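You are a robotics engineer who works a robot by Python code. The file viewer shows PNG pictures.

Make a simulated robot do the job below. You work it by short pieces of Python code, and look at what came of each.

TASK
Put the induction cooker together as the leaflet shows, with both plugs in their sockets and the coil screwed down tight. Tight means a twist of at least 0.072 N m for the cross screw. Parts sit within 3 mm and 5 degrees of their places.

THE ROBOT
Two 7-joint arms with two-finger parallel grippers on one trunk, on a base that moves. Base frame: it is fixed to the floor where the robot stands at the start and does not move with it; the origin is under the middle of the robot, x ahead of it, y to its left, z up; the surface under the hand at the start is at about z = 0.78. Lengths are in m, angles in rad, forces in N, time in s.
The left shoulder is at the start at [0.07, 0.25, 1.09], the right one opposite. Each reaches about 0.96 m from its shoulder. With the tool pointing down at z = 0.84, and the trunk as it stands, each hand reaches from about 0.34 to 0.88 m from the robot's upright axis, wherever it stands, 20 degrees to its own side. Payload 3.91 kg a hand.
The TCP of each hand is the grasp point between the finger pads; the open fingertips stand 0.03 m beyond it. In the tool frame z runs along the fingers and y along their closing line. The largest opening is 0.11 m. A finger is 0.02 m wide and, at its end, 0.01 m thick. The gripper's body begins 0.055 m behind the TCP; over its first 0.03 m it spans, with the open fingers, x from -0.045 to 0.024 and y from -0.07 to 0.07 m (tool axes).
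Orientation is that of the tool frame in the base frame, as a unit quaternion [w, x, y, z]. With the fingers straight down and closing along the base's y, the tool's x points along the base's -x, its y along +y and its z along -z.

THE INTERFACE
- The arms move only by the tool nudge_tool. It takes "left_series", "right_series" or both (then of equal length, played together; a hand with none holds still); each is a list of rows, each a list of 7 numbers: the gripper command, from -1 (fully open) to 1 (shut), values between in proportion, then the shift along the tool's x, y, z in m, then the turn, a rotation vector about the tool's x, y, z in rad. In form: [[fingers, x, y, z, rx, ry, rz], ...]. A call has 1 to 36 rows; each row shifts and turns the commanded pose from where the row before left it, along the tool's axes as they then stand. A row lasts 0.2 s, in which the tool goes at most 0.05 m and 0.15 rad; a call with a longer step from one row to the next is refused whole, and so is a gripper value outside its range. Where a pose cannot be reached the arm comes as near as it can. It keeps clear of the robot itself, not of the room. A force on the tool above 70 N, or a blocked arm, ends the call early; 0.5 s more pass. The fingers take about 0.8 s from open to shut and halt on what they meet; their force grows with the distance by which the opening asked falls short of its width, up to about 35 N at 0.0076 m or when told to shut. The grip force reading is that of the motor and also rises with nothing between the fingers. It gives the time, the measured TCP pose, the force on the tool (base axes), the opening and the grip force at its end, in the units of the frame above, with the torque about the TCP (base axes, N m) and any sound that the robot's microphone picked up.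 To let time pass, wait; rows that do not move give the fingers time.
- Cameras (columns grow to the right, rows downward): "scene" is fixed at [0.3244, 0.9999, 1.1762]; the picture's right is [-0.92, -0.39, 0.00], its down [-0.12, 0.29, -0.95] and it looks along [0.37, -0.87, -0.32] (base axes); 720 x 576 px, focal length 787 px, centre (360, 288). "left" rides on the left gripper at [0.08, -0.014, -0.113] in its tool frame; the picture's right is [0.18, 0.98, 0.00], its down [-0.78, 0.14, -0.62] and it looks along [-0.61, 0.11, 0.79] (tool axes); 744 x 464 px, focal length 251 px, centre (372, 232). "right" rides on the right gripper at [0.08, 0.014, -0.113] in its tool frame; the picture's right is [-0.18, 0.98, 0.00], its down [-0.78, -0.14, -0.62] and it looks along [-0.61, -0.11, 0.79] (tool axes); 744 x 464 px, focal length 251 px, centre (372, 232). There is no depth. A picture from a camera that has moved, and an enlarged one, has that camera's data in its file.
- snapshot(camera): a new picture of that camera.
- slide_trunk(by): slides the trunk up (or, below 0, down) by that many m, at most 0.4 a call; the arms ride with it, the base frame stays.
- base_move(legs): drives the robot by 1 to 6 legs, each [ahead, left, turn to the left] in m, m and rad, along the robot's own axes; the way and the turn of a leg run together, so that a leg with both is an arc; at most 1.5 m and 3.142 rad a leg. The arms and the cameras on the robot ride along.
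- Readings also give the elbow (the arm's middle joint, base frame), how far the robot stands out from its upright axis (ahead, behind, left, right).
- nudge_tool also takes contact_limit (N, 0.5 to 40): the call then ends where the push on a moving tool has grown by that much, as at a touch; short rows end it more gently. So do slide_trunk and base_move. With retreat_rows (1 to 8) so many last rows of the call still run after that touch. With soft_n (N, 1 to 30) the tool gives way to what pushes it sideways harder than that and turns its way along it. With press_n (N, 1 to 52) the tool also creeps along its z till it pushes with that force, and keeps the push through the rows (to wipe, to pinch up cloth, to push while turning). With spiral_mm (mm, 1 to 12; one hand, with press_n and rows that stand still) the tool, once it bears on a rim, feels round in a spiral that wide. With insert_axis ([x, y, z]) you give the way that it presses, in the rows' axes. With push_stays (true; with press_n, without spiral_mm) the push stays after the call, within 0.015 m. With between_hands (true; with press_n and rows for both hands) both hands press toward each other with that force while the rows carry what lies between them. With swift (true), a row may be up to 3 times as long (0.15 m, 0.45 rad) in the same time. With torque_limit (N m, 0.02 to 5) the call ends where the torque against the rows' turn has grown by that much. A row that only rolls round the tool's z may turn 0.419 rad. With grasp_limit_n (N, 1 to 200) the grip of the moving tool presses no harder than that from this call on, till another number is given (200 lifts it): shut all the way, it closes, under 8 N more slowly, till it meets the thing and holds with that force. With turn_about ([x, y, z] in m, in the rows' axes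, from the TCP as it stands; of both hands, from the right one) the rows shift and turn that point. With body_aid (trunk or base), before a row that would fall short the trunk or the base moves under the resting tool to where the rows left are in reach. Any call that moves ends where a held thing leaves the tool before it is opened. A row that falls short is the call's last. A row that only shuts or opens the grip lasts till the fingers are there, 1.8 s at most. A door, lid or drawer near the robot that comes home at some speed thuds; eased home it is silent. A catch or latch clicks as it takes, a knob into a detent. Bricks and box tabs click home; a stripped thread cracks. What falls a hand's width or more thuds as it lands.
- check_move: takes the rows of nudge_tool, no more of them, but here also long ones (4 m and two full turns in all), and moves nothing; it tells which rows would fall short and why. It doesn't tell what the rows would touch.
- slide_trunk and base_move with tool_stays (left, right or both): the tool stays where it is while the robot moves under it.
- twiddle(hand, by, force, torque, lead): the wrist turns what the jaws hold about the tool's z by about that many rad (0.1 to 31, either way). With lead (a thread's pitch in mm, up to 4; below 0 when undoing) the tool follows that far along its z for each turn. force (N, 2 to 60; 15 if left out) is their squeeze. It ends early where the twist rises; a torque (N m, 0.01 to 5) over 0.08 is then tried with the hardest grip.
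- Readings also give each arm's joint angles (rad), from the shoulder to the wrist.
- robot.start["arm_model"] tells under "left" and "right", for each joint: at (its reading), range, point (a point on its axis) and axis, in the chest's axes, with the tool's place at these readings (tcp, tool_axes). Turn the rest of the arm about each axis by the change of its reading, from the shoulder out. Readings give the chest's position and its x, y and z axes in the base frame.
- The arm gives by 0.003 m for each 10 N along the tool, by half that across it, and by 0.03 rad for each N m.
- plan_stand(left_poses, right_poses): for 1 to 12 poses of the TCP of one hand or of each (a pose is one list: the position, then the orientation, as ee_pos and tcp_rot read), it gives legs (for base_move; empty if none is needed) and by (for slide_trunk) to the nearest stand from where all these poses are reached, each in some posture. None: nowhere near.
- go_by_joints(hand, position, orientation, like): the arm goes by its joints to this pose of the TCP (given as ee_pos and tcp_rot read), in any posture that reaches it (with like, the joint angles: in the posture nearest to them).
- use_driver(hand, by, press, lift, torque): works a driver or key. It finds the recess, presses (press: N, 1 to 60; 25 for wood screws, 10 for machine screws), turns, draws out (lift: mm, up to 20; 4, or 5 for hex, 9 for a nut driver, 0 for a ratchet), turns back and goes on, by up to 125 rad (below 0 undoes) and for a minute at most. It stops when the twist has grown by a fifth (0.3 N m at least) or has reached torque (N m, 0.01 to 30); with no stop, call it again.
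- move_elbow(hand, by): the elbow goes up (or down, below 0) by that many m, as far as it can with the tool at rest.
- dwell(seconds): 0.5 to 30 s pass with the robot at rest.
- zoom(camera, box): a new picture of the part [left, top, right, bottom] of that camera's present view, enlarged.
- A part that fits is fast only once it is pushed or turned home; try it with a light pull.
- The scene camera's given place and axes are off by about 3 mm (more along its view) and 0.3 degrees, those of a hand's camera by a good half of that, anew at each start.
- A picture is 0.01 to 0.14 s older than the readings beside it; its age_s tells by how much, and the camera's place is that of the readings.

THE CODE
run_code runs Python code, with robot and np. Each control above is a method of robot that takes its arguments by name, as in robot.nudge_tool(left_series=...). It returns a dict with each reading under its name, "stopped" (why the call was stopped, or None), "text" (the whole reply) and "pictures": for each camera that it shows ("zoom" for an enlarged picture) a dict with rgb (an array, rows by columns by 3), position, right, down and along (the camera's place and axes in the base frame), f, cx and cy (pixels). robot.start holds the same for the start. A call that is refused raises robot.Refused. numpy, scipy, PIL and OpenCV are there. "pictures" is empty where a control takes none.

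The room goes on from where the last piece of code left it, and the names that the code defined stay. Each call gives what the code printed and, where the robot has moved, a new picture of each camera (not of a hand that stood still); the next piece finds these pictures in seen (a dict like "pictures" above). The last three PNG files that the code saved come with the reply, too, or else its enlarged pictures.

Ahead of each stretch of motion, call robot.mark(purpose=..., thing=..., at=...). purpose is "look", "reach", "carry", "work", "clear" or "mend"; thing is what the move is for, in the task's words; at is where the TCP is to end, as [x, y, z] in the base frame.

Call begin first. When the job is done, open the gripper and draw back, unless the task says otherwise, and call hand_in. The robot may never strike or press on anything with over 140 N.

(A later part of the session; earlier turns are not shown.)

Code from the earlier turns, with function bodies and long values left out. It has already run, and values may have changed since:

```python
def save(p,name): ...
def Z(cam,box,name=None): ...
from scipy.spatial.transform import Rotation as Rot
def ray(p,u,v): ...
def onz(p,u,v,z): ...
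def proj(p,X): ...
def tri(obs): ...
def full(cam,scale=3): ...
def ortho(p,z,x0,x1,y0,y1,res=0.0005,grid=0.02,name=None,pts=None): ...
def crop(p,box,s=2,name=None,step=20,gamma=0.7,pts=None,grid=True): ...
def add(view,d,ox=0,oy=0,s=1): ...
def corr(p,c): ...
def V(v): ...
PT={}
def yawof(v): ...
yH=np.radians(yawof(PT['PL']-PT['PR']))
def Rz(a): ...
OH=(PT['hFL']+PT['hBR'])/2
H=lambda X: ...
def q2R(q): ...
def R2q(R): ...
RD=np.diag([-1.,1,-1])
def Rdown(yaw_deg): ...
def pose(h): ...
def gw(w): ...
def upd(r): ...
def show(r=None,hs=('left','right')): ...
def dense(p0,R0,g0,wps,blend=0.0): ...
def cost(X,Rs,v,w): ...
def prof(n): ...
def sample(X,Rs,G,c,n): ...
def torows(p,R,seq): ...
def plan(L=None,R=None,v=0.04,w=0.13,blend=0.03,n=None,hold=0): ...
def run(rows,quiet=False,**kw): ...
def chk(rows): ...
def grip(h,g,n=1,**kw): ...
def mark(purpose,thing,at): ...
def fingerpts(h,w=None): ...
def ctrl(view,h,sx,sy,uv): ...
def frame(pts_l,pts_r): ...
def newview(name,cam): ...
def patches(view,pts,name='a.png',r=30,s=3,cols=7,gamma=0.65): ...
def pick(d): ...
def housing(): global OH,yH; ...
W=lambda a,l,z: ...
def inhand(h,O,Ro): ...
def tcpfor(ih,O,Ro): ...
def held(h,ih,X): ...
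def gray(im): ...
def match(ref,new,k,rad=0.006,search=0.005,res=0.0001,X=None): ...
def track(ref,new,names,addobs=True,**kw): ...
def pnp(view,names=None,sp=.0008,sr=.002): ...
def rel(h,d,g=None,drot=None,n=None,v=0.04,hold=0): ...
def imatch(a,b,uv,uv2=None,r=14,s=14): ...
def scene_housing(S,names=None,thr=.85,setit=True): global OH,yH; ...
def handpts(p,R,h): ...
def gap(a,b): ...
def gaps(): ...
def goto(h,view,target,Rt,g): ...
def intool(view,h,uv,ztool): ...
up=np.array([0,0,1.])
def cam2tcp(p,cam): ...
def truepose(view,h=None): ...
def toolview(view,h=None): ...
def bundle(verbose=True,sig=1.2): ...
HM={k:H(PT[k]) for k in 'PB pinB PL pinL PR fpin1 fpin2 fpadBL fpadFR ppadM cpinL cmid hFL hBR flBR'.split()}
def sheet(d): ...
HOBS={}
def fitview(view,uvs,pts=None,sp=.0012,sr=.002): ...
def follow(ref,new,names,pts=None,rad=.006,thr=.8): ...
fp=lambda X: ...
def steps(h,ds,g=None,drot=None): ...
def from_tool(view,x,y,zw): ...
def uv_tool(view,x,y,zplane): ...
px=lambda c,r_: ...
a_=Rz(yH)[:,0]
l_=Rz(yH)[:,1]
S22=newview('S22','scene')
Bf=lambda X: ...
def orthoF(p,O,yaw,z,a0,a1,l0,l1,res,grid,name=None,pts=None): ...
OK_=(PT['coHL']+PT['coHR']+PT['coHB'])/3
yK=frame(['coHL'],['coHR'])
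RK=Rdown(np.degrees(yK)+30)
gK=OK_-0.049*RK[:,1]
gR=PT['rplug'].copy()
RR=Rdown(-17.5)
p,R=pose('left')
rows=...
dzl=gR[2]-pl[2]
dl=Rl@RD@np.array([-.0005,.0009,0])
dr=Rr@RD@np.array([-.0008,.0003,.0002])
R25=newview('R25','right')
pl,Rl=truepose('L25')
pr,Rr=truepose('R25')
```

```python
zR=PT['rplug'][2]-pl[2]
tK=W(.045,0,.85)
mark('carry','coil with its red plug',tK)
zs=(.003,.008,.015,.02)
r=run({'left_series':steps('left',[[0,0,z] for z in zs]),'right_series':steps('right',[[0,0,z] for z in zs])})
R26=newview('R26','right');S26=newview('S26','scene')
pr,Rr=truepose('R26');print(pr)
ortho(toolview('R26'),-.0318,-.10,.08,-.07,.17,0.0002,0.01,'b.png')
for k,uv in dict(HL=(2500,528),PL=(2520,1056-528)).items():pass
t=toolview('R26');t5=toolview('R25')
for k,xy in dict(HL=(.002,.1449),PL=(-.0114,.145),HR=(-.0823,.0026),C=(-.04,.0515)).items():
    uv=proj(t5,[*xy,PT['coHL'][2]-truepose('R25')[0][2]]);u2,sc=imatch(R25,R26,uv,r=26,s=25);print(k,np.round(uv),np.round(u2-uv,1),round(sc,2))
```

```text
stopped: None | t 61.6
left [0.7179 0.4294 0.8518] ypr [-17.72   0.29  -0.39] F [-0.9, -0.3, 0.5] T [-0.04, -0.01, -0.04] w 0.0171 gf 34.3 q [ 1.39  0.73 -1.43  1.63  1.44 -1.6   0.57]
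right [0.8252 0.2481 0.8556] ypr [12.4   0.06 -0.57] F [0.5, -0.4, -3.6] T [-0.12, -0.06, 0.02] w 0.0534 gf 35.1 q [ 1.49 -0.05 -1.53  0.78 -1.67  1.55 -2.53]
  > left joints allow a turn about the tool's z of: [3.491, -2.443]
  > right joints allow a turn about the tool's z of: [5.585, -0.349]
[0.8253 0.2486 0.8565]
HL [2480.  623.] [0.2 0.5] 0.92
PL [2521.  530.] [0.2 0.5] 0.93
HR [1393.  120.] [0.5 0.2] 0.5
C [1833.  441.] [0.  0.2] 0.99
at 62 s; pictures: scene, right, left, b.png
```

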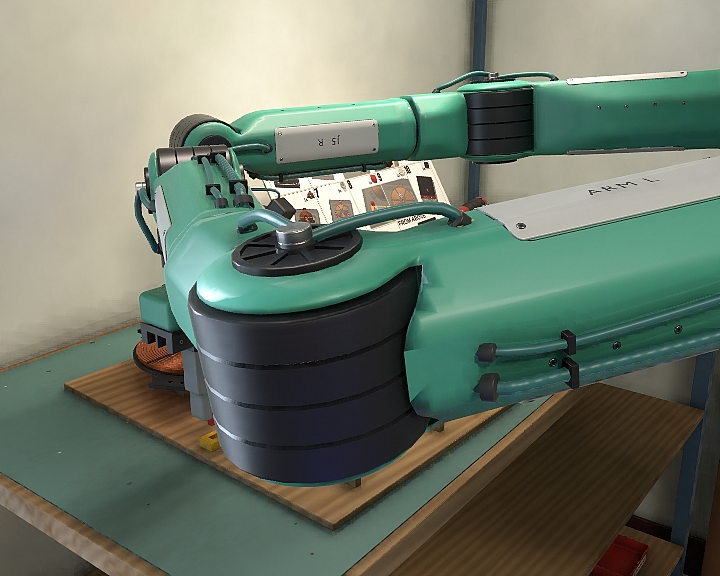

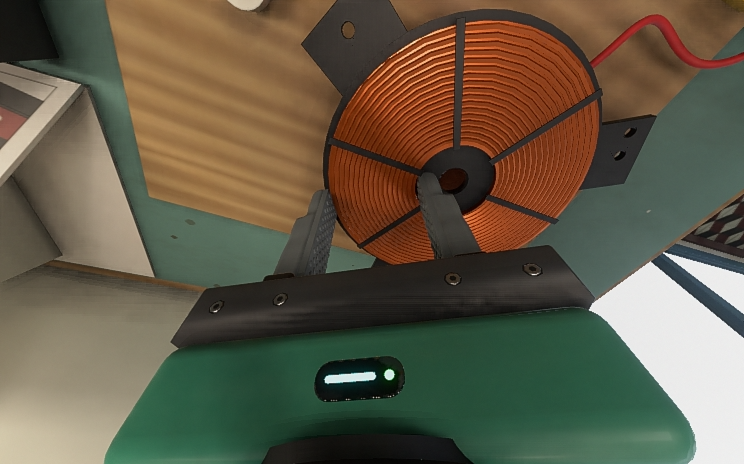

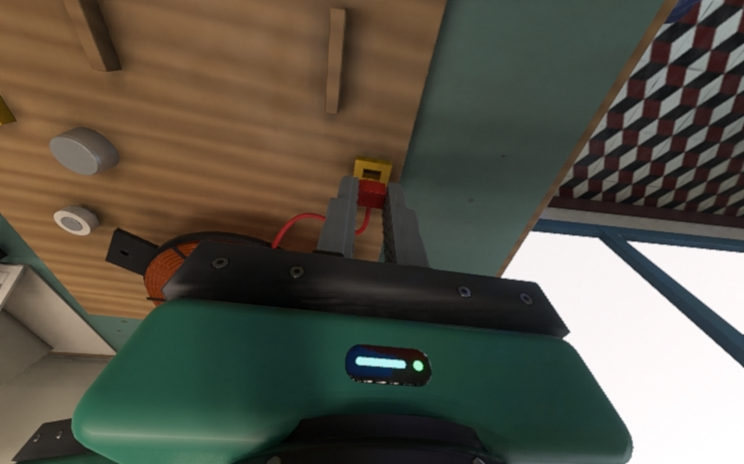

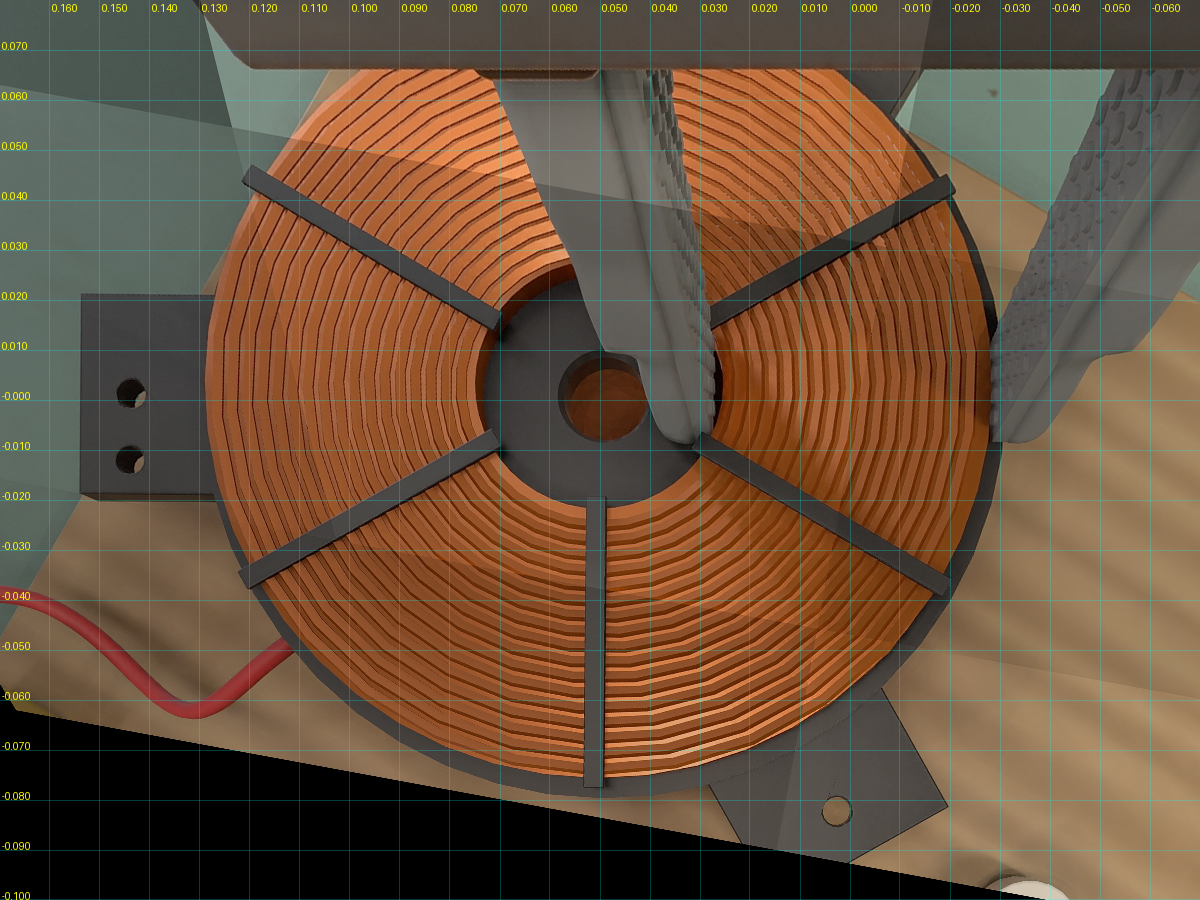

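```python
zK=-.0318;ihK=(RD@np.array([.0006,.049,zK]),RD@Rz(np.radians(-30.6)))
cK=np.array([(HM['PB'][0]+HM['PL'][0]+HM['PR'][0])/3,0,HM['PL'][2]+.004])
tK,RtK=tcpfor(ihK,W(*cK),Rz(yH));print(tK)
pl0,Rl0=pose('left');pr0,Rr0=pose('right');dlr=pl0-pr0
rsH=np.array([-.0811+.0104,.088+.0015,.7985]);hovR=W(rsH[0],rsH[1],.864);RtR=Rdown(np.degrees(yH))
off=H(tK)-cK
w1=pr0+.025*up;w2=W(.075+off[0],.28+off[1],.897);w3=tK+.046*up;w4=tK+.017*up
d2=hovR-w4;d2[2]=dlr[2]
X,Rs,G=dense(pr0,Rr0,1,[(w1,Rr0,1),(w2,Rr0,1),(w3,RtK,1),(w4,RtK,1)],0.018);c=cost(X,Rs,.03,.12);n=int(np.ceil(c[-1]+1.5))
sr=sample(X,Rs,G,c,n);sl=[]
for i,(q,Q,g) in enumerate(sr):
    t=np.clip((H(pr0)[1]-H(q)[1]-.01)/(H(pr0)[1]-H(tK)[1]-.01),0,1)
    sl.append((q+dlr*(1-t)+d2*t,Rl0@Rot.from_rotvec(t*Rot.from_matrix(Rl0.T@RtR).as_rotvec()).as_matrix(),1))
rows={'left_series':torows(pl0,Rl0,sl),'right_series':torows(pr0,Rr0,sr)};plan.seqs={'left':sl,'right':sr}
print(gaps());print(np.round(np.hstack([[H(s[0])-off for s in sr],[H(s[0]) for s in sl]]),3));chk(rows)
assert gaps().min()>.015
mark('carry','coil with its red plug',tK)
r=run(rows)
R27=newview('R27','right');L27=newview('L27','left');S27=newview('S27','scene')
scene_housing(S27,['hFR','hFL','hBR','hBL','PL','pinL','PR','cpinL','cpinR'],setit=False)
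pr,Rr=truepose('R27');pl,Rl=truepose('L27');print(pr,tK-pr,pl)
crop(S27,[1500,950,2400,1400],1.5,'a.png',50,0.55)
ortho(toolview('R27'),HM['PL'][2]-pr[2],-.12,.08,-.13,.21,0.00025,0.01,'b.png',pts=[RD@Rr.T@(W(*HM[k])-pr) for k in('PL','PR','pinL','hBR','hBL')])
```

```text
[ 0.6212 -0.0984  0.8509]
[0.065 0.065 0.064 0.063 0.062 0.06  0.059 0.058 0.056 0.055 0.053 0.052 0.051 0.049 0.048 0.047 0.047]
[[ 0.155  0.386  0.84   0.03   0.492  0.868]
 [ 0.14   0.366  0.852  0.016  0.472  0.88 ]
 [ 0.123  0.343  0.855 -0.001  0.448  0.883]
 [ 0.106  0.32   0.859 -0.018  0.424  0.887]
 [ 0.088  0.297  0.863 -0.035  0.4    0.891]
 [ 0.075  0.272  0.865 -0.048  0.373  0.893]
 [ 0.071  0.243  0.865 -0.051  0.343  0.893]
 [ 0.068  0.214  0.865 -0.053  0.313  0.893]
 [ 0.065  0.185  0.865 -0.055  0.283  0.893]
 [ 0.062  0.156  0.865 -0.058  0.252  0.893]
 [ 0.059  0.127  0.865 -0.06   0.222  0.893]
 [ 0.056  0.098  0.865 -0.063  0.192  0.893]
 [ 0.053  0.069  0.865 -0.065  0.162  0.893]
 [ 0.049  0.04   0.865 -0.067  0.131  0.893]
 [ 0.046  0.011  0.864 -0.07   0.101  0.892]
 [ 0.045  0.     0.848 -0.071  0.09   0.876]
 [ 0.045  0.     0.836 -0.071  0.09   0.864]]
check: 17 rows; every row is in reach
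stopped: None | t 66.1
left [0.5175 0.0612 0.8634] ypr [-14.36  -0.01  -0.11] F [0.4, 0.4, 0.6] T [0.02, 0.02, -0.02] w 0.0171 gf 35.0 q [ 1.4   0.01 -1.5   1.74  1.4  -1.66  1.47]
right [ 0.6216 -0.0976  0.8626] ypr [16.21 -0.18  0.44] F [0.7, 0.2, -3.1] T [-0.13, -0.05, 0.04] w 0.0534 gf 34.6 q [ 1.42  1.02 -1.48  1.96 -1.66  1.56 -2.49]
  > left joints allow a turn about the tool's z of: [4.363, -1.571]
  > right joints allow a turn about the tool's z of: [5.411, -0.524]
Traceback (most recent call last):
  File "code61", line 21, in <module>
    scene_housing(S27,['hFR','hFL','hBR','hBL','PL','pinL','PR','cpinL','cpinR'],setit=False)
    ~~~~~~~~~~~~~^^^^^^^^^^^^^^^^^^^^^^^^^^^^^^^^^^^^^^^^^^^^^^^^^^^^^^^^^^^^^^^^^^^^^^^^^^^^
  File "code34", line 21, in scene_housing
    s=least_squares(f,[OH[0],OH[1],yH],x_scale=.001,loss='soft_l1',f_scale=.5)
  File "code34", line 20, in <lambda>
    f=lambda x:np.concatenate([proj(s0,np.array([x[0],x[1],0])+Rz(x[2])@HM[k])-uv for k,uv in got.items()])
               ~~~~~~~~~~~~~~^^^^^^^^^^^^^^^^^^^^^^^^^^^^^^^^^^^^^^^^^^^^^^^^^^^^^^^^^^^^^^^^^^^^^^^^^^^^^^
ValueError: need at least one array to concatenate
at 66 s; pictures: scene, right, left, 1078_zoom.png, 1079_zoom.png, 1080_zoom.png
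```

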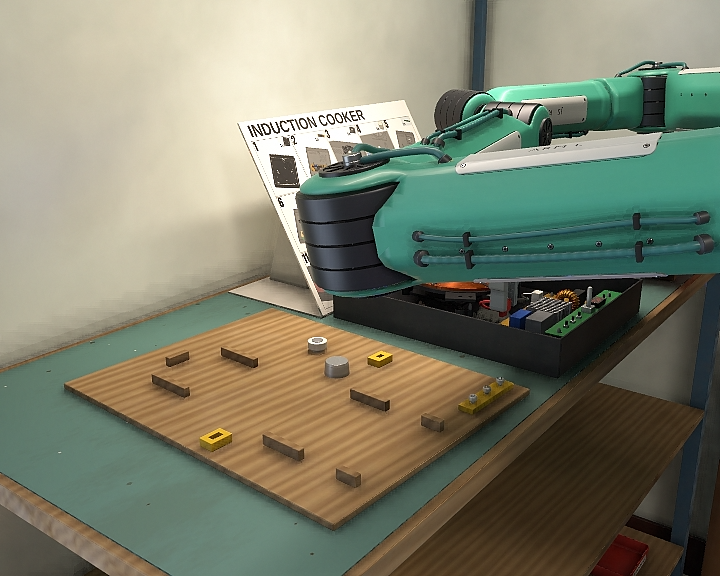

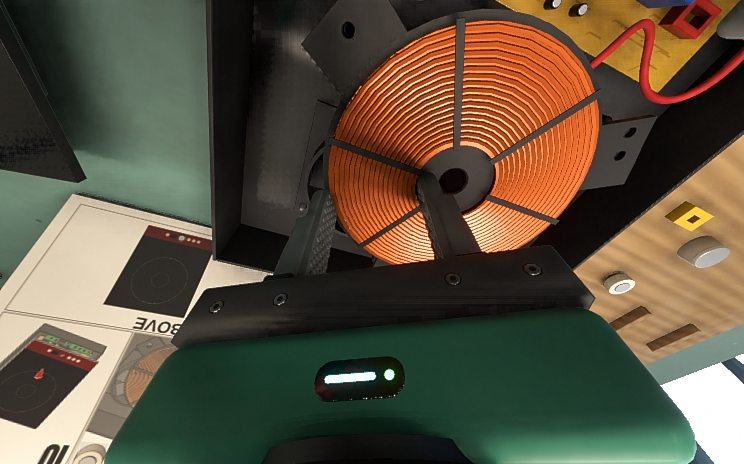

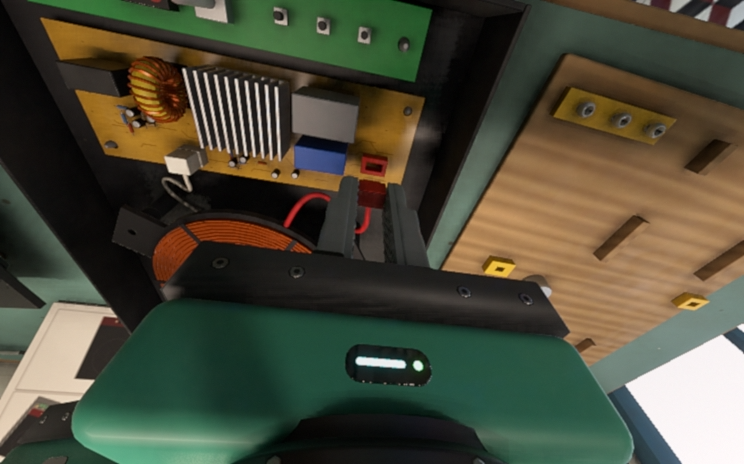

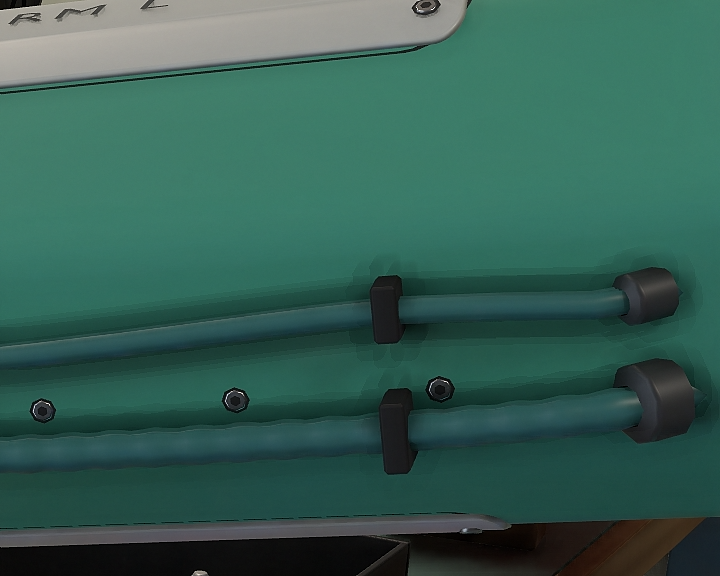

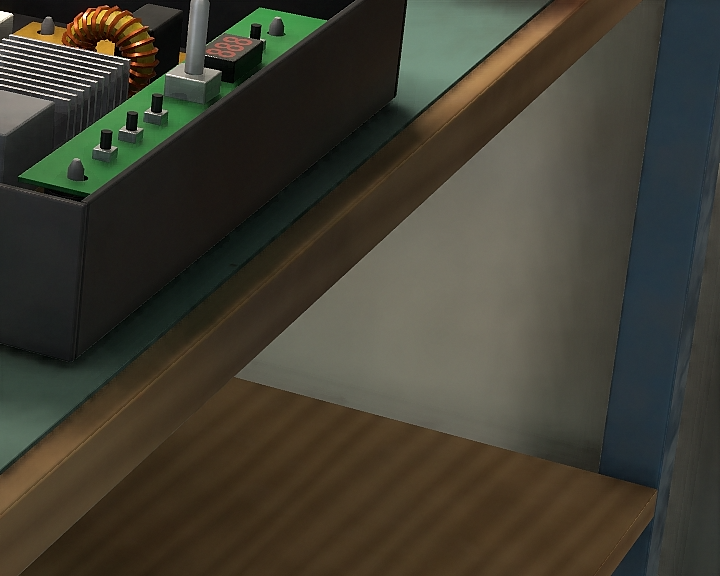

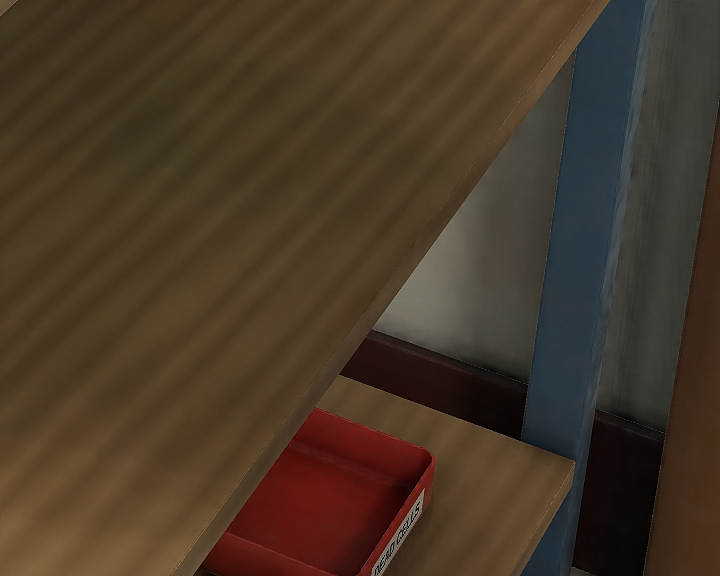

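```python
for k in('cpinL','cpinR','hFL'):
    uv=proj(V('S0'),W(*HM[k]));u2,sc=imatch(S22,S27,uv);print(k,np.round(u2-uv,2),round(sc,2))
pr,Rr=truepose('R27');pl,Rl=truepose('L27');print(pr,tK-pr,pl,np.degrees(Rot.from_matrix(RtK@Rr.T).as_rotvec()))
crop(S27,[1600,1080,2100,1320],2.6,'a.png',50,0.45)
HM['rsock']=rsH;HM['fanC']=np.array([.0857,-.045,.8067])
patches('R27',{k:W(*HM[k]) for k in('fpin1','hBR','flBR','rsock','PR','PL','pinL')},'b.png',r=60,s=2,cols=4,gamma=.5);pR=(dict(patches.c),patches.m)
ortho(toolview('L27'),.7985-pl[2],-.09,.09,-.24,.06,0.00022,0.01,'c.png')
```

```text
cpinL [0. 0.] 0.96
cpinR [0.   0.25] 0.99
hFL [0.   0.25] 0.98
[ 0.6225 -0.0974  0.8633] [-0.0013 -0.001  -0.0124] [0.522  0.0605 0.8629] [-0.5317  0.1341 -0.1553]
at 66 s; pictures: a.png, b.png, c.png
```

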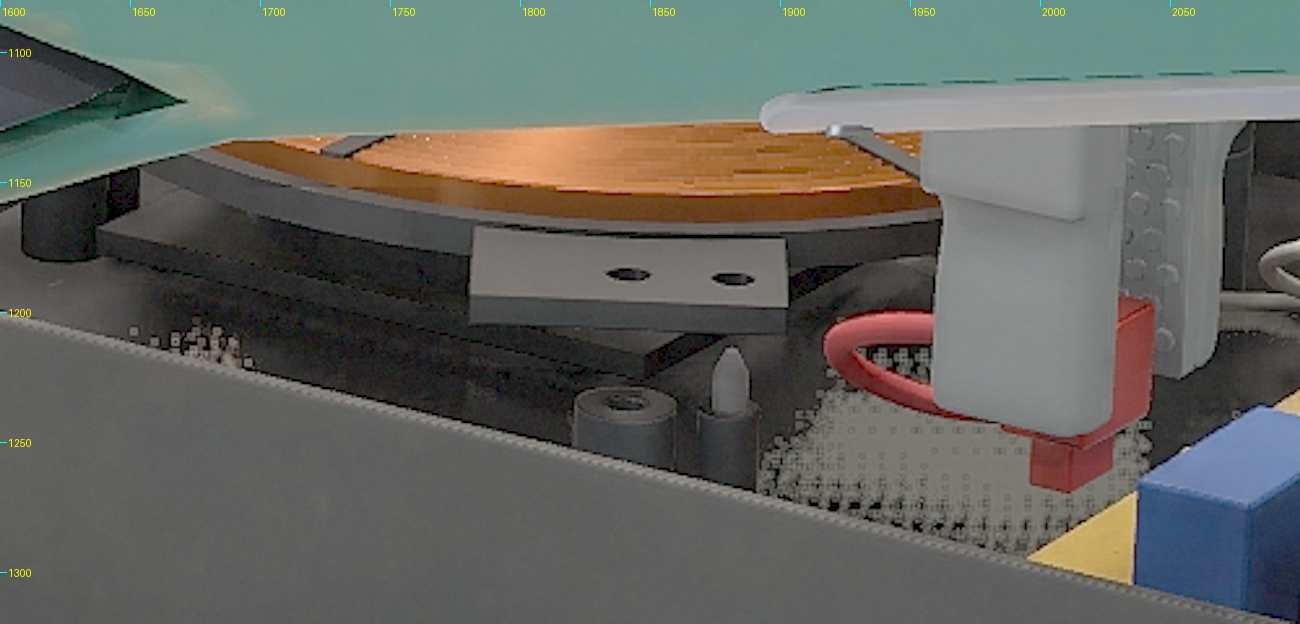

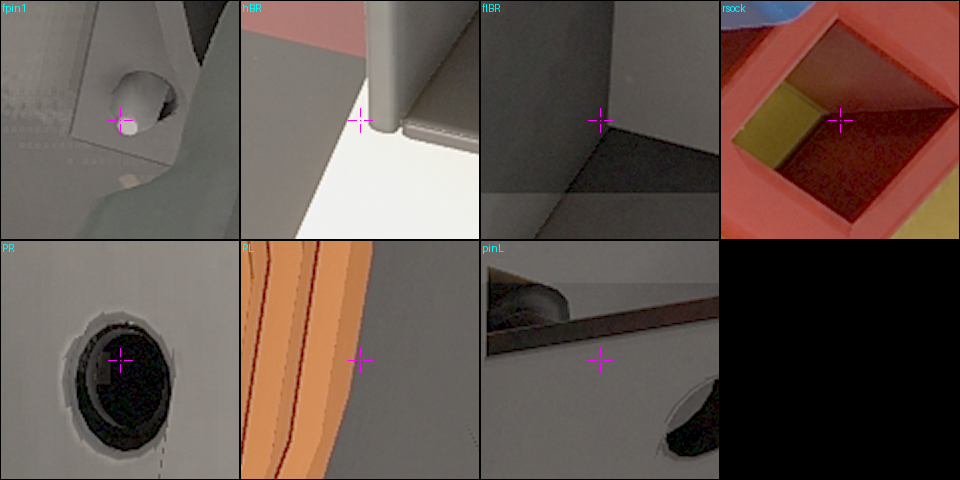

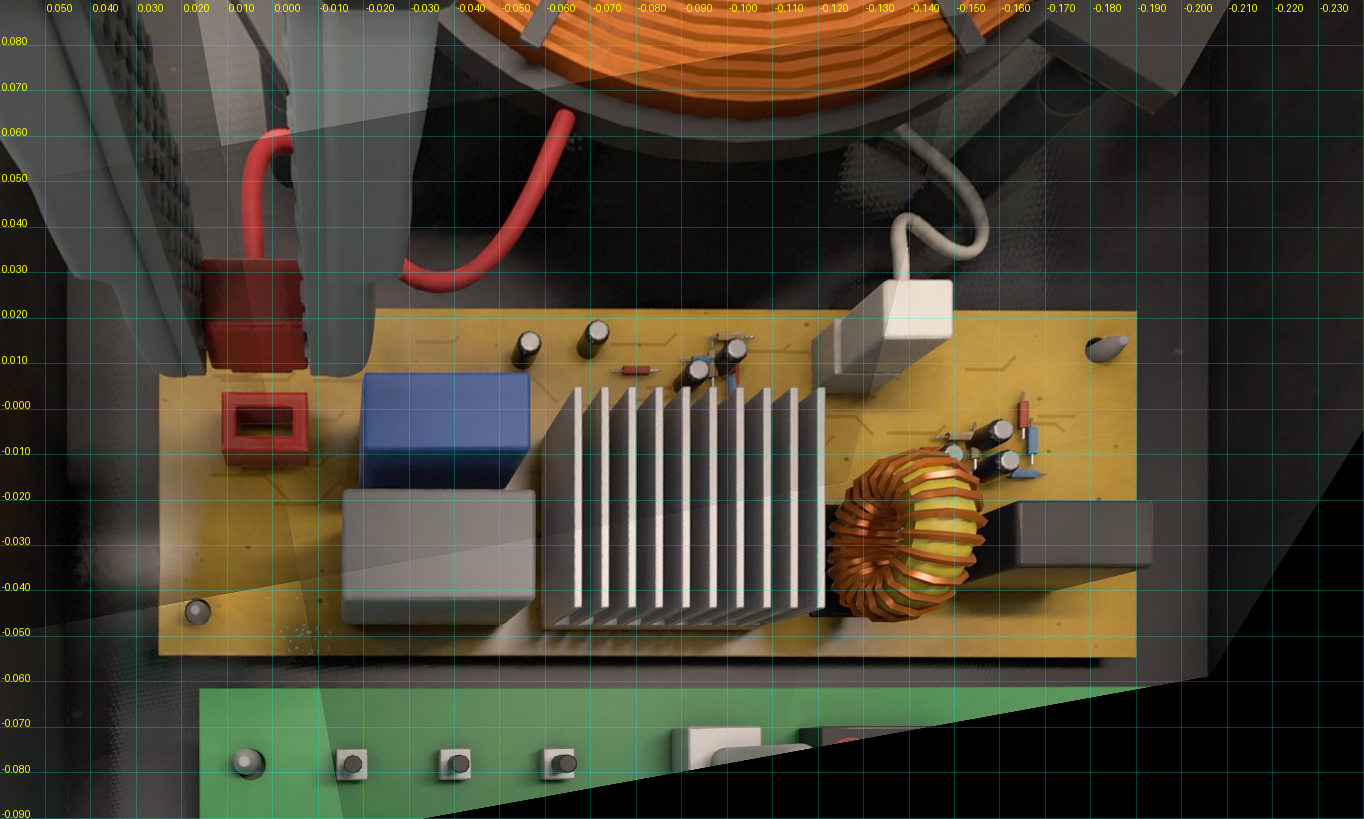

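```python
patches.c,patches.m=pR
pr,Rr=fitview('R27',sheet(dict(fpin1=(127,127),flBR=(609,127),rsock=(845,122))))
t5=toolview('R25')
for k,xy in dict(HL=(.002,.1449),PL=(-.0114,.145),C=(-.04,.0515)).items():
    uv=proj(t5,[*xy,PT['coHL'][2]-truepose('R25')[0][2]]);u2,sc=imatch(R25,R27,uv,r=26,s=25);print(k,np.round(u2-uv,1),round(sc,2))
print(tK-pr,np.degrees(Rot.from_matrix(RtK@Rr.T).as_rotvec()))
cp=lambda X:pr+Rr@(ihK[0]+ihK[1]@np.array(X))
for k,X,pin in(('HL',[-.0476,.0821,0],'PL'),('PL',[-.0591,.0755,0],'pinL'),('PB',[.095,-.013,0],'pinB'),('HR',[-.0476,-.0821,0],'PR')):
    print(k,np.round((H(cp(X))-HM[pin])*1000,1),proj(V('S0'),cp(X)))
print('seen HL',(1600+628/2.6,1080+274/2.6),'PL',(1600+733/2.6,1080+279/2.6))
```

```text
R27 res {'fpin1': 0.4, 'flBR': 0.6, 'rsock': 0.3} corr [-0.4 -0.4 -0.2  0.5 -1.3  1.9] tcp [ 0.622  -0.0981  0.8631]
HL [-0.8  0.2] 0.93
PL [-0.8  0.5] 0.94
C [0.2 0.8] 0.85
[-0.0009 -0.0003 -0.0123] [-0.5381  0.1052 -0.0245]
HL [ 0.6  0.9 17.5] [1839.339  1187.3028]
PL [0.6 0.9 9.3] [1879.579 1188.984]
PB [0.8 1.1 8.2] [1642.0564 1050.3067]
HR [ 0.7  0.7 15.5] [2064.8694 1074.1789]
seen HL (1841.5384615384614, 1185.3846153846155) PL (1881.923076923077, 1187.3076923076924)
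at 66 s; pictures: none, as the robot has not moved
```

```python
zs=(-.001,-.003,-.006,-.009,-.012,-.015,-.017);dl=-.0023*a_+.0017*l_
rows={'right_series':steps('right',[[-.0005,-.0005,z] for z in zs],drot=[-.54,.1,0]),'left_series':steps('left',[dl*min(1,(i+1)/3)+[0,0,-.002*(i+1) if i<4 else -.008] for i in range(7)])}
r=run(rows,contact_limit=8)
R28=newview('R28','right');L28=newview('L28','left');S28=newview('S28','scene')
pr,Rr=fitview('R28',follow('R27','R28',['fpin1','rsock'],rad=.005,thr=.7));print(tK-pr)
crop(S28,[1600,1080,2100,1320],2.6,'a.png',50,0.45)
ortho(toolview('R28'),zK,-.10,.08,-.07,.17,0.0002,0.01,'b.png')
pl,Rl=truepose('L28');ortho(toolview('L28'),.7985-pl[2],-.04,.03,-.04,.04,0.00007,0.005,'c.png')
```

```text
stopped: stopped in row 7 (right hand): the force on the tool changed by as much as was asked; the commanded pose now lies on the row's line, as far along as the tool got | t 68.3
left [0.5166 0.0652 0.8563] ypr [-14.36  -0.01  -0.11] F [-0.6, 0.0, 1.0] T [0.02, 0.0, 0.03] w 0.0171 gf 34.9 q [ 1.38  0.02 -1.51  1.76  1.39 -1.66  1.48]
right [ 0.6222 -0.0984  0.8518] ypr [16.21  0.53  0.31] F [1.0, -0.8, -1.7] T [-0.19, -0.02, -0.04] w 0.0533 gf 33.8 q [ 1.4   1.02 -1.48  1.95 -1.67  1.55 -2.49]
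  > left joints allow a turn about the tool's z of: [4.363, -1.571]
  > right joints allow a turn about the tool's z of: [5.411, -0.524]
  > stopped in row 7 (right hand): the force on the tool changed by as much as was asked; the commanded pose now lies on the row's line, as far along as the tool got
R28 res {'fpin1': 0.6, 'rsock': 0.4} corr [-0.9  0.1  0.6  0.1 -1.3  1.8] tcp [ 0.623  -0.0985  0.8514]
[-0.0018  0.0002 -0.0005]
at 68 s; pictures: scene, right, left, a.png, b.png, c.png
```

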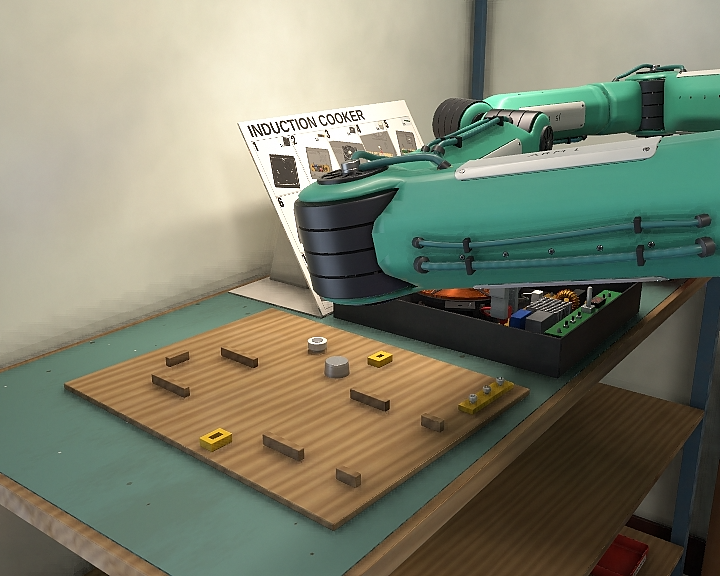

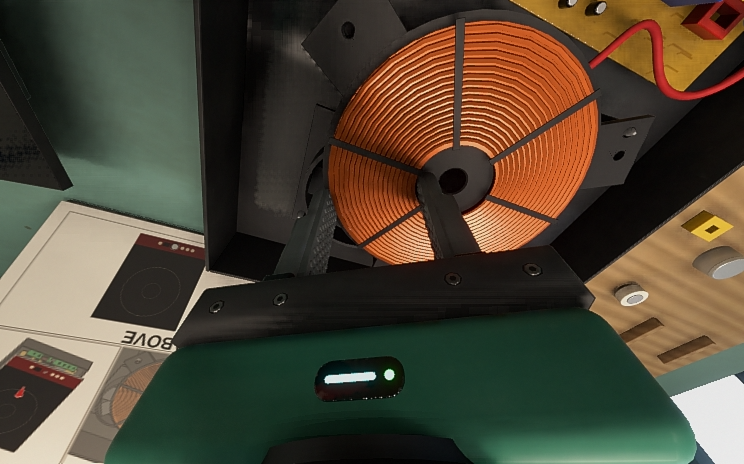

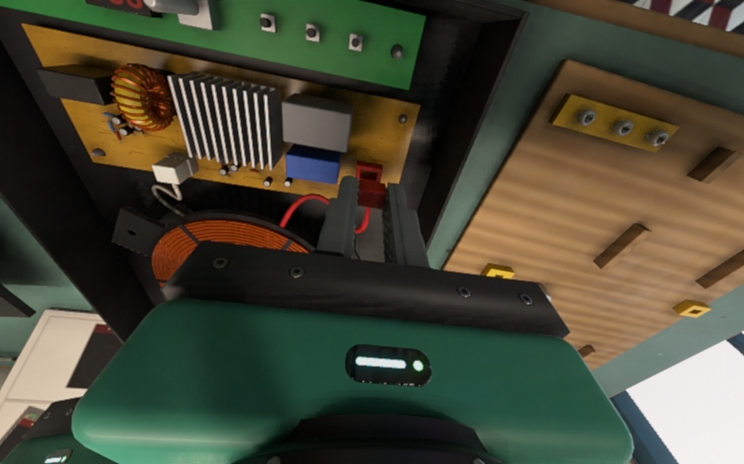

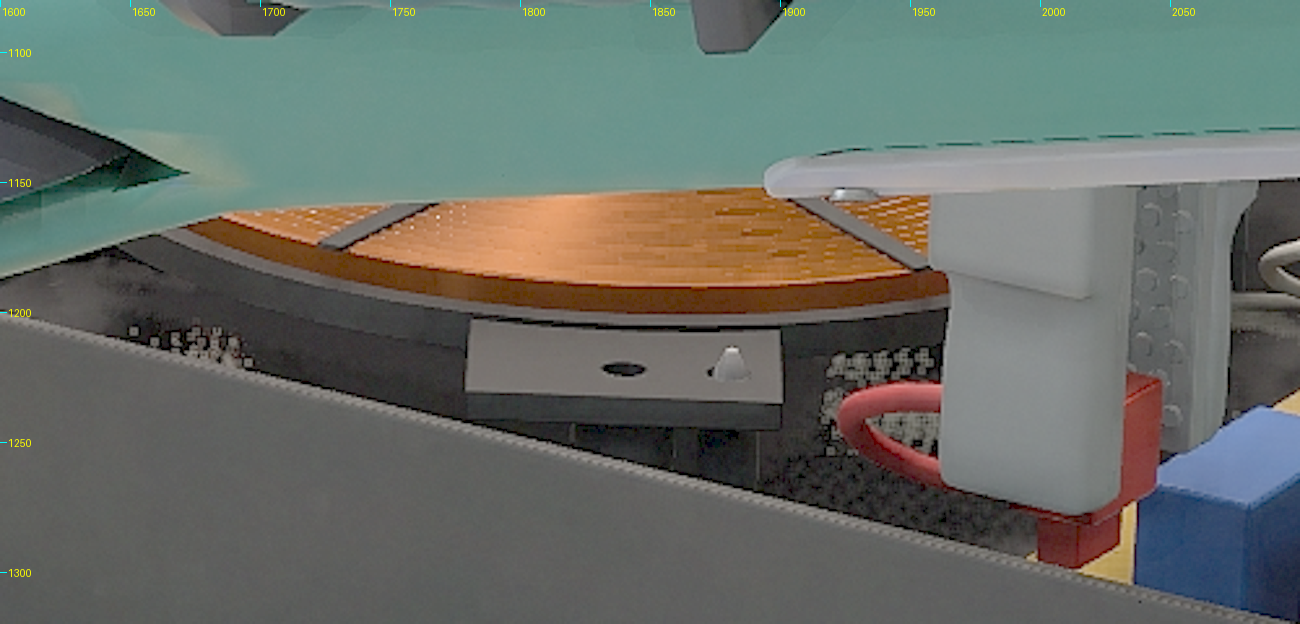

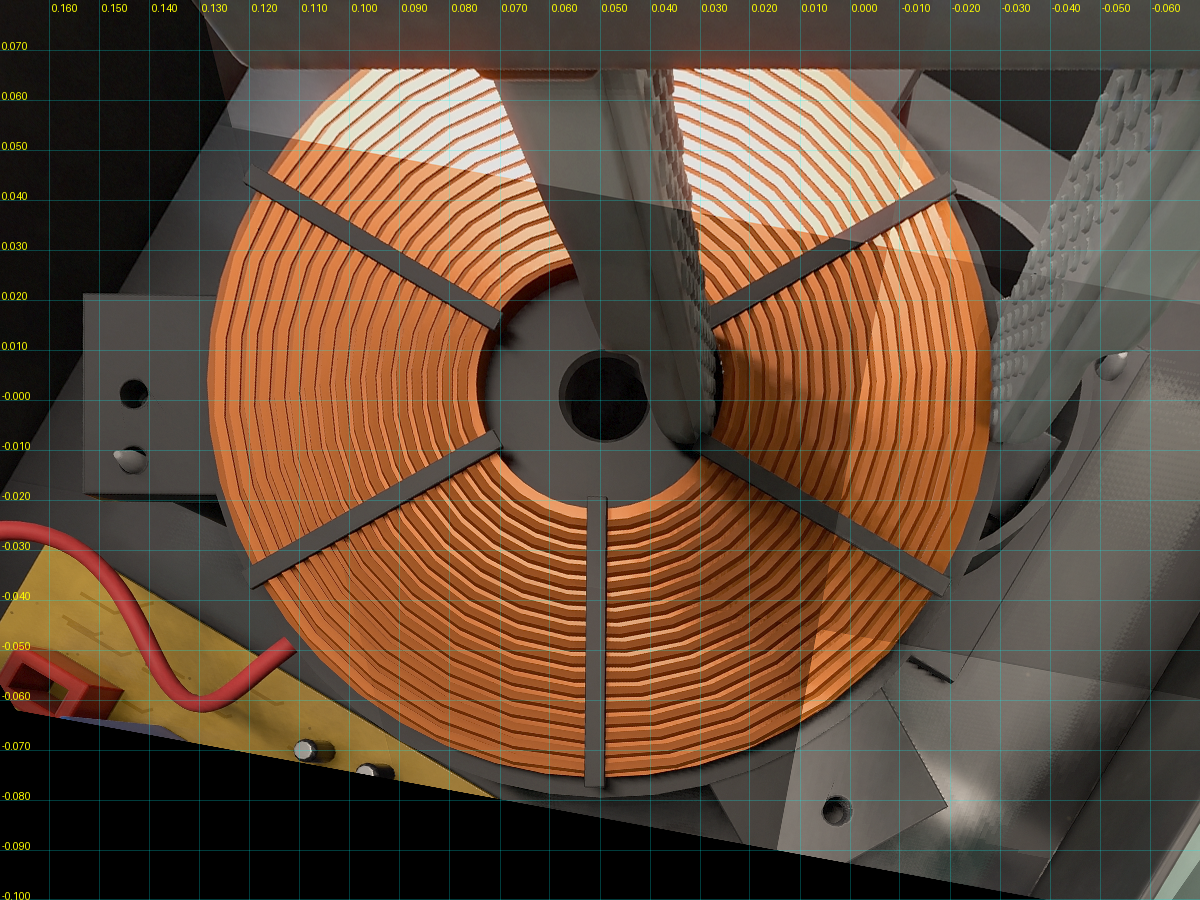

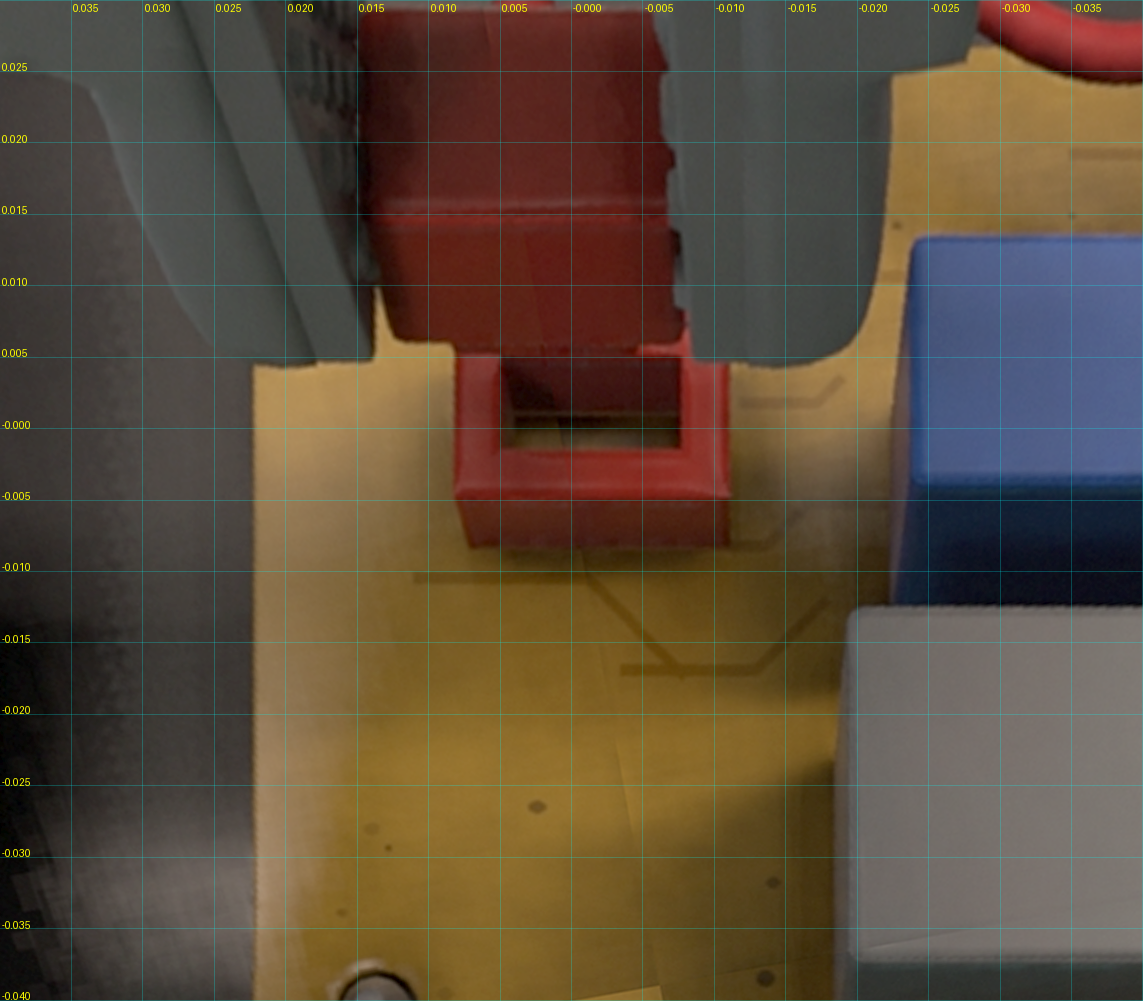

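```python
px=lambda c,r_:(0.03-r_*0.00007,0.04-c*0.00007)
rsock=from_tool('L28',.0017,-.0014,.7985);print(H(rsock))
BF={};uv={}
for k,(c,r_,z) in dict(sockFL=(458,493,.7985),sockFR=(729,494,.7985),gray=(850,610,.8175),blue=(915,482,.813),spot=(537,806,.7895),tr=(680,672,.7895)).items():
    uv[k]=uv_tool('L28',*px(c,r_),.7985-pl[2]);BF[k]=onz(V('L28'),*uv[k],z)
HOBS['L28']=uv
mark('clear','coil',pose('right')[0]+[0,0,.05])
r=run({'right_series':steps('right',[[0,0,.0008]],g=gw(.068))},quiet=True)
mark('carry','red plug',rsock+[0,0,.038])
dl=.0017*a_-.0012*l_
r=run({'right_series':steps('right',[[0,0,.012],[.003,-.008,.035],[.008,-.02,.05]],g=[gw(.068),gw(.05),gw(.03)]),'left_series':steps('left',[dl+[0,0,-.004],dl+[0,0,-.009],dl+[0,0,-.0125]])})
L29=newview('L29','left');R29=newview('R29','right')
pl,Rl=fitview('L29',follow('L28','L29',list(BF),BF,rad=.004,thr=.7),BF)
nose=pl+Rl@RD@np.array([-.0003,0,zR-.0215]);e=rsock-nose;print('to socket a,l,z',e@a_,e@l_,e[2])
ortho(toolview('L29'),.7985-pl[2],-.025,.025,-.03,.03,0.00007,0.005,'a.png')
orthoF(V('R29'),OH,yH,.8193,-.04,.17,-.12,.12,.0002,.01,'b.png')
```

```text
[-0.0684  0.0895  0.7985]
stopped: None | t 69.9
left [0.5201 0.0625 0.8432] ypr [-14.36  -0.11   0.01] F [0.0, 1.0, 1.2] T [-0.01, 0.0, -0.02] w 0.0171 gf 34.7 q [ 1.37  0.01 -1.53  1.74  1.37 -1.64  1.47]
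right [ 0.6266 -0.1171  0.9034] ypr [16.21  0.31  0.28] F [-0.3, 0.2, -0.8] T [-0.04, 0.02, 0.0] w 0.0297 gf 0.0 q [ 1.47  1.05 -1.43  1.94 -1.6   1.64 -2.54]
  > left joints allow a turn about the tool's z of: [4.363, -1.571]
  > right joints allow a turn about the tool's z of: [5.411, -0.349]
  lost sockFR 0.66
L29 res {'sockFL': 0.2, 'gray': 0.6, 'blue': 1.2, 'spot': 0.6, 'tr': 1.4} corr [ 0.1 -0.  -0.6  0.1  0.3  0.3] tcp [0.5214 0.0632 0.8437]
to socket a,l,z -0.0006721208519558458 0.0005696202741511048 -0.003146413136635773
at 70 s; pictures: scene, right, left, a.png, b.png
```

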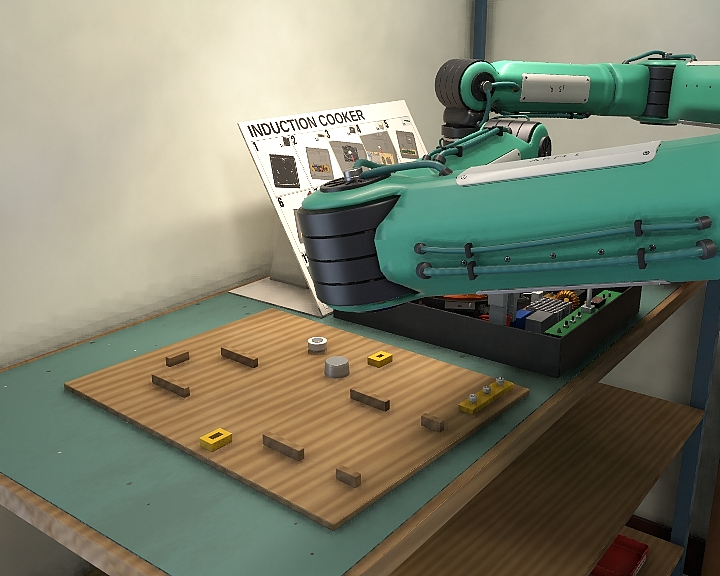

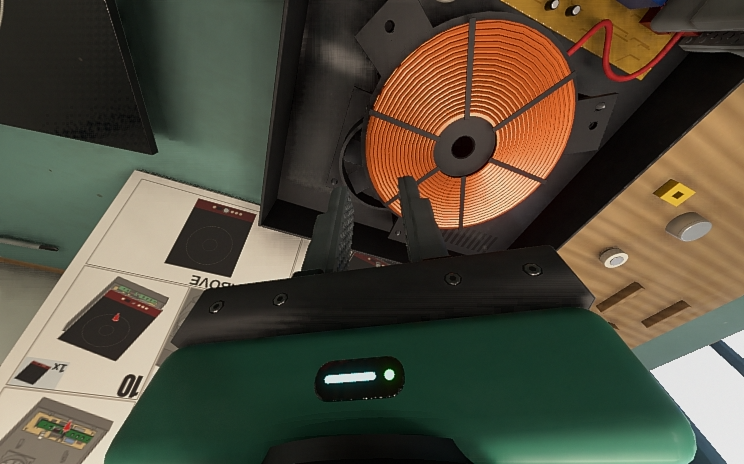

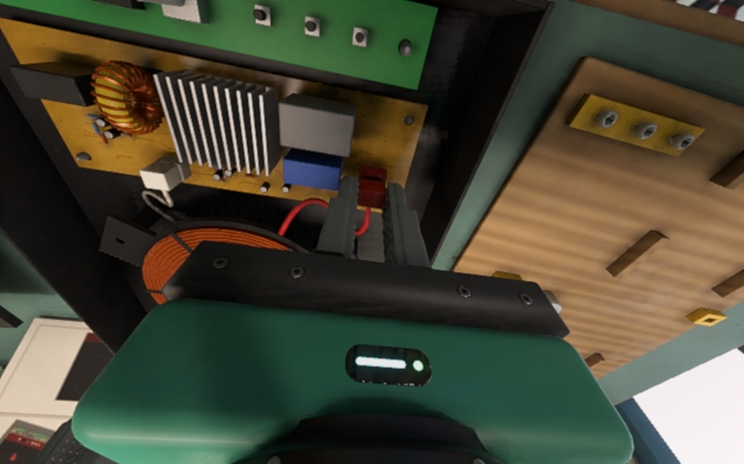

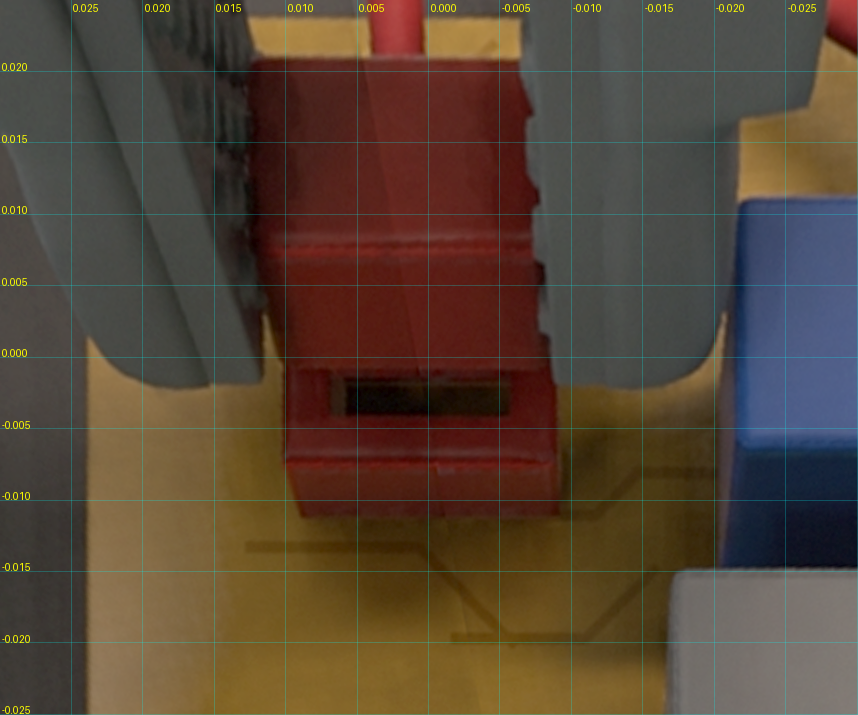

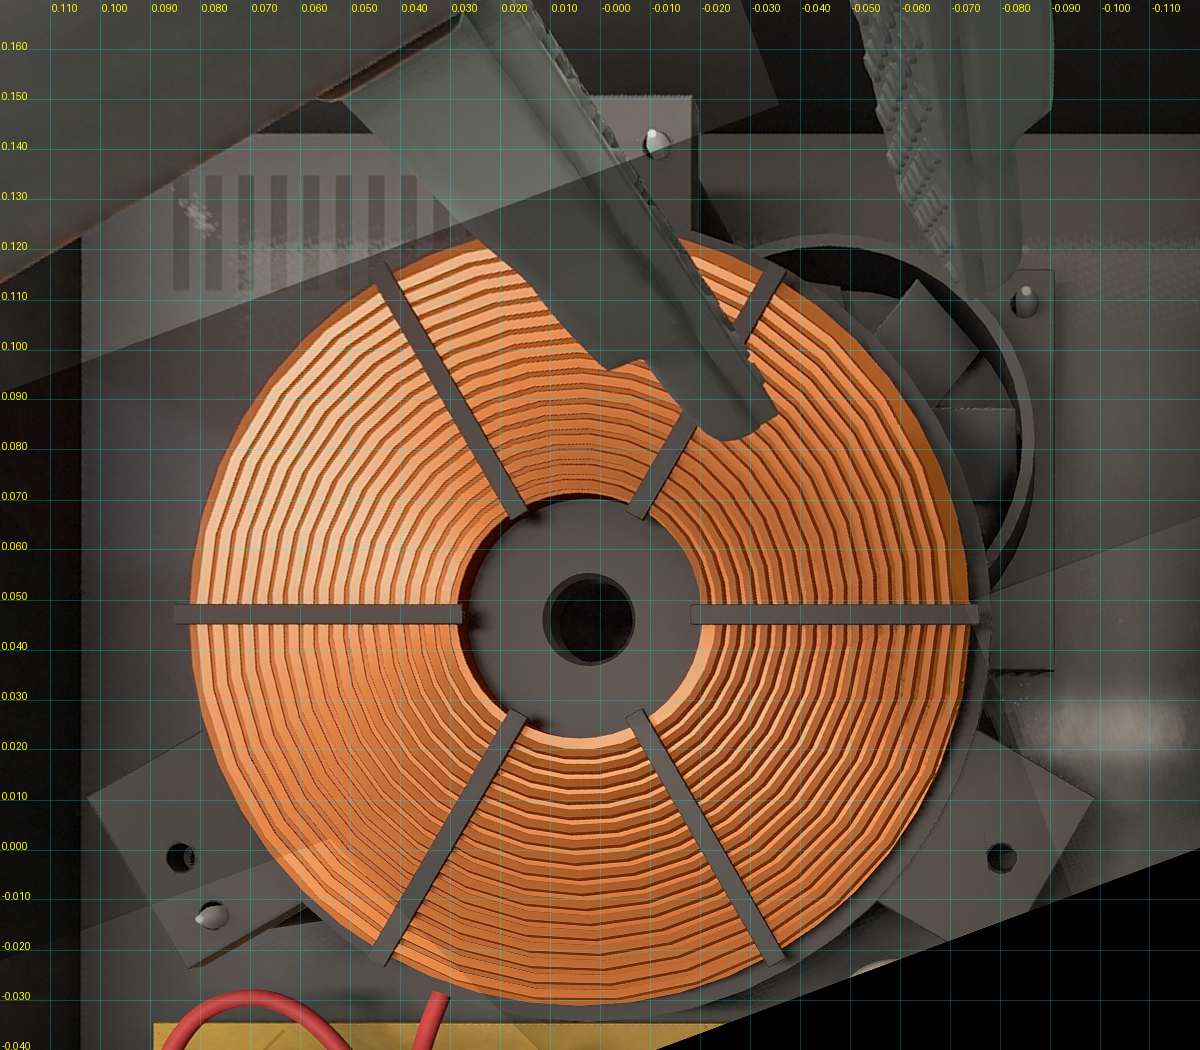

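```python
d=-.0005*a_+.0004*l_
r=run({'left_series':steps('left',[d+[0,0,z] for z in(-.001,-.0025,-.004,-.0052,-.0062)])},contact_limit=2.5)
L30=newview('L30','left')
pl,Rl=fitview('L30',follow('L29','L30',['gray','blue','spot','tr'],BF,rad=.004,thr=.7),BF)
nose=pl+Rl@RD@np.array([-.0003,0,zR-.0215]);e=rsock-nose;print('to socket a,l,z',e@a_,e@l_,e[2])
ortho(toolview('L30'),.7985-pl[2],-.025,.025,-.03,.03,0.00007,0.005,'a.png')
```

```text
stopped: stopped in row 4 (left hand): the force on the tool changed by as much as was asked; the commanded pose now lies on the row's line, as far along as the tool got | t 71.1
left [0.5176 0.0636 0.8423] ypr [-14.36  -0.01  -0.11] F [-1.6, 0.4, 0.1] T [-0.03, 0.1, 0.03] w 0.0171 gf 35.2 q [ 1.36  0.02 -1.53  1.74  1.37 -1.64  1.47]
  > left joints allow a turn about the tool's z of: [4.363, -1.571]
  > stopped in row 4 (left hand): the force on the tool changed by as much as was asked; the commanded pose now lies on the row's line, as far along as the tool got
L30 res {'gray': 0.6, 'blue': 1.0, 'spot': 0.8, 'tr': 2.4} corr [-0.9  0.7 -0.4 -0.2  0.   0. ] tcp [0.5197 0.0642 0.8424]
to socket a,l,z 0.0012919854956667128 0.0001353606734180882 -0.0018947260104957842
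at 71 s; pictures: scene, a.png
```

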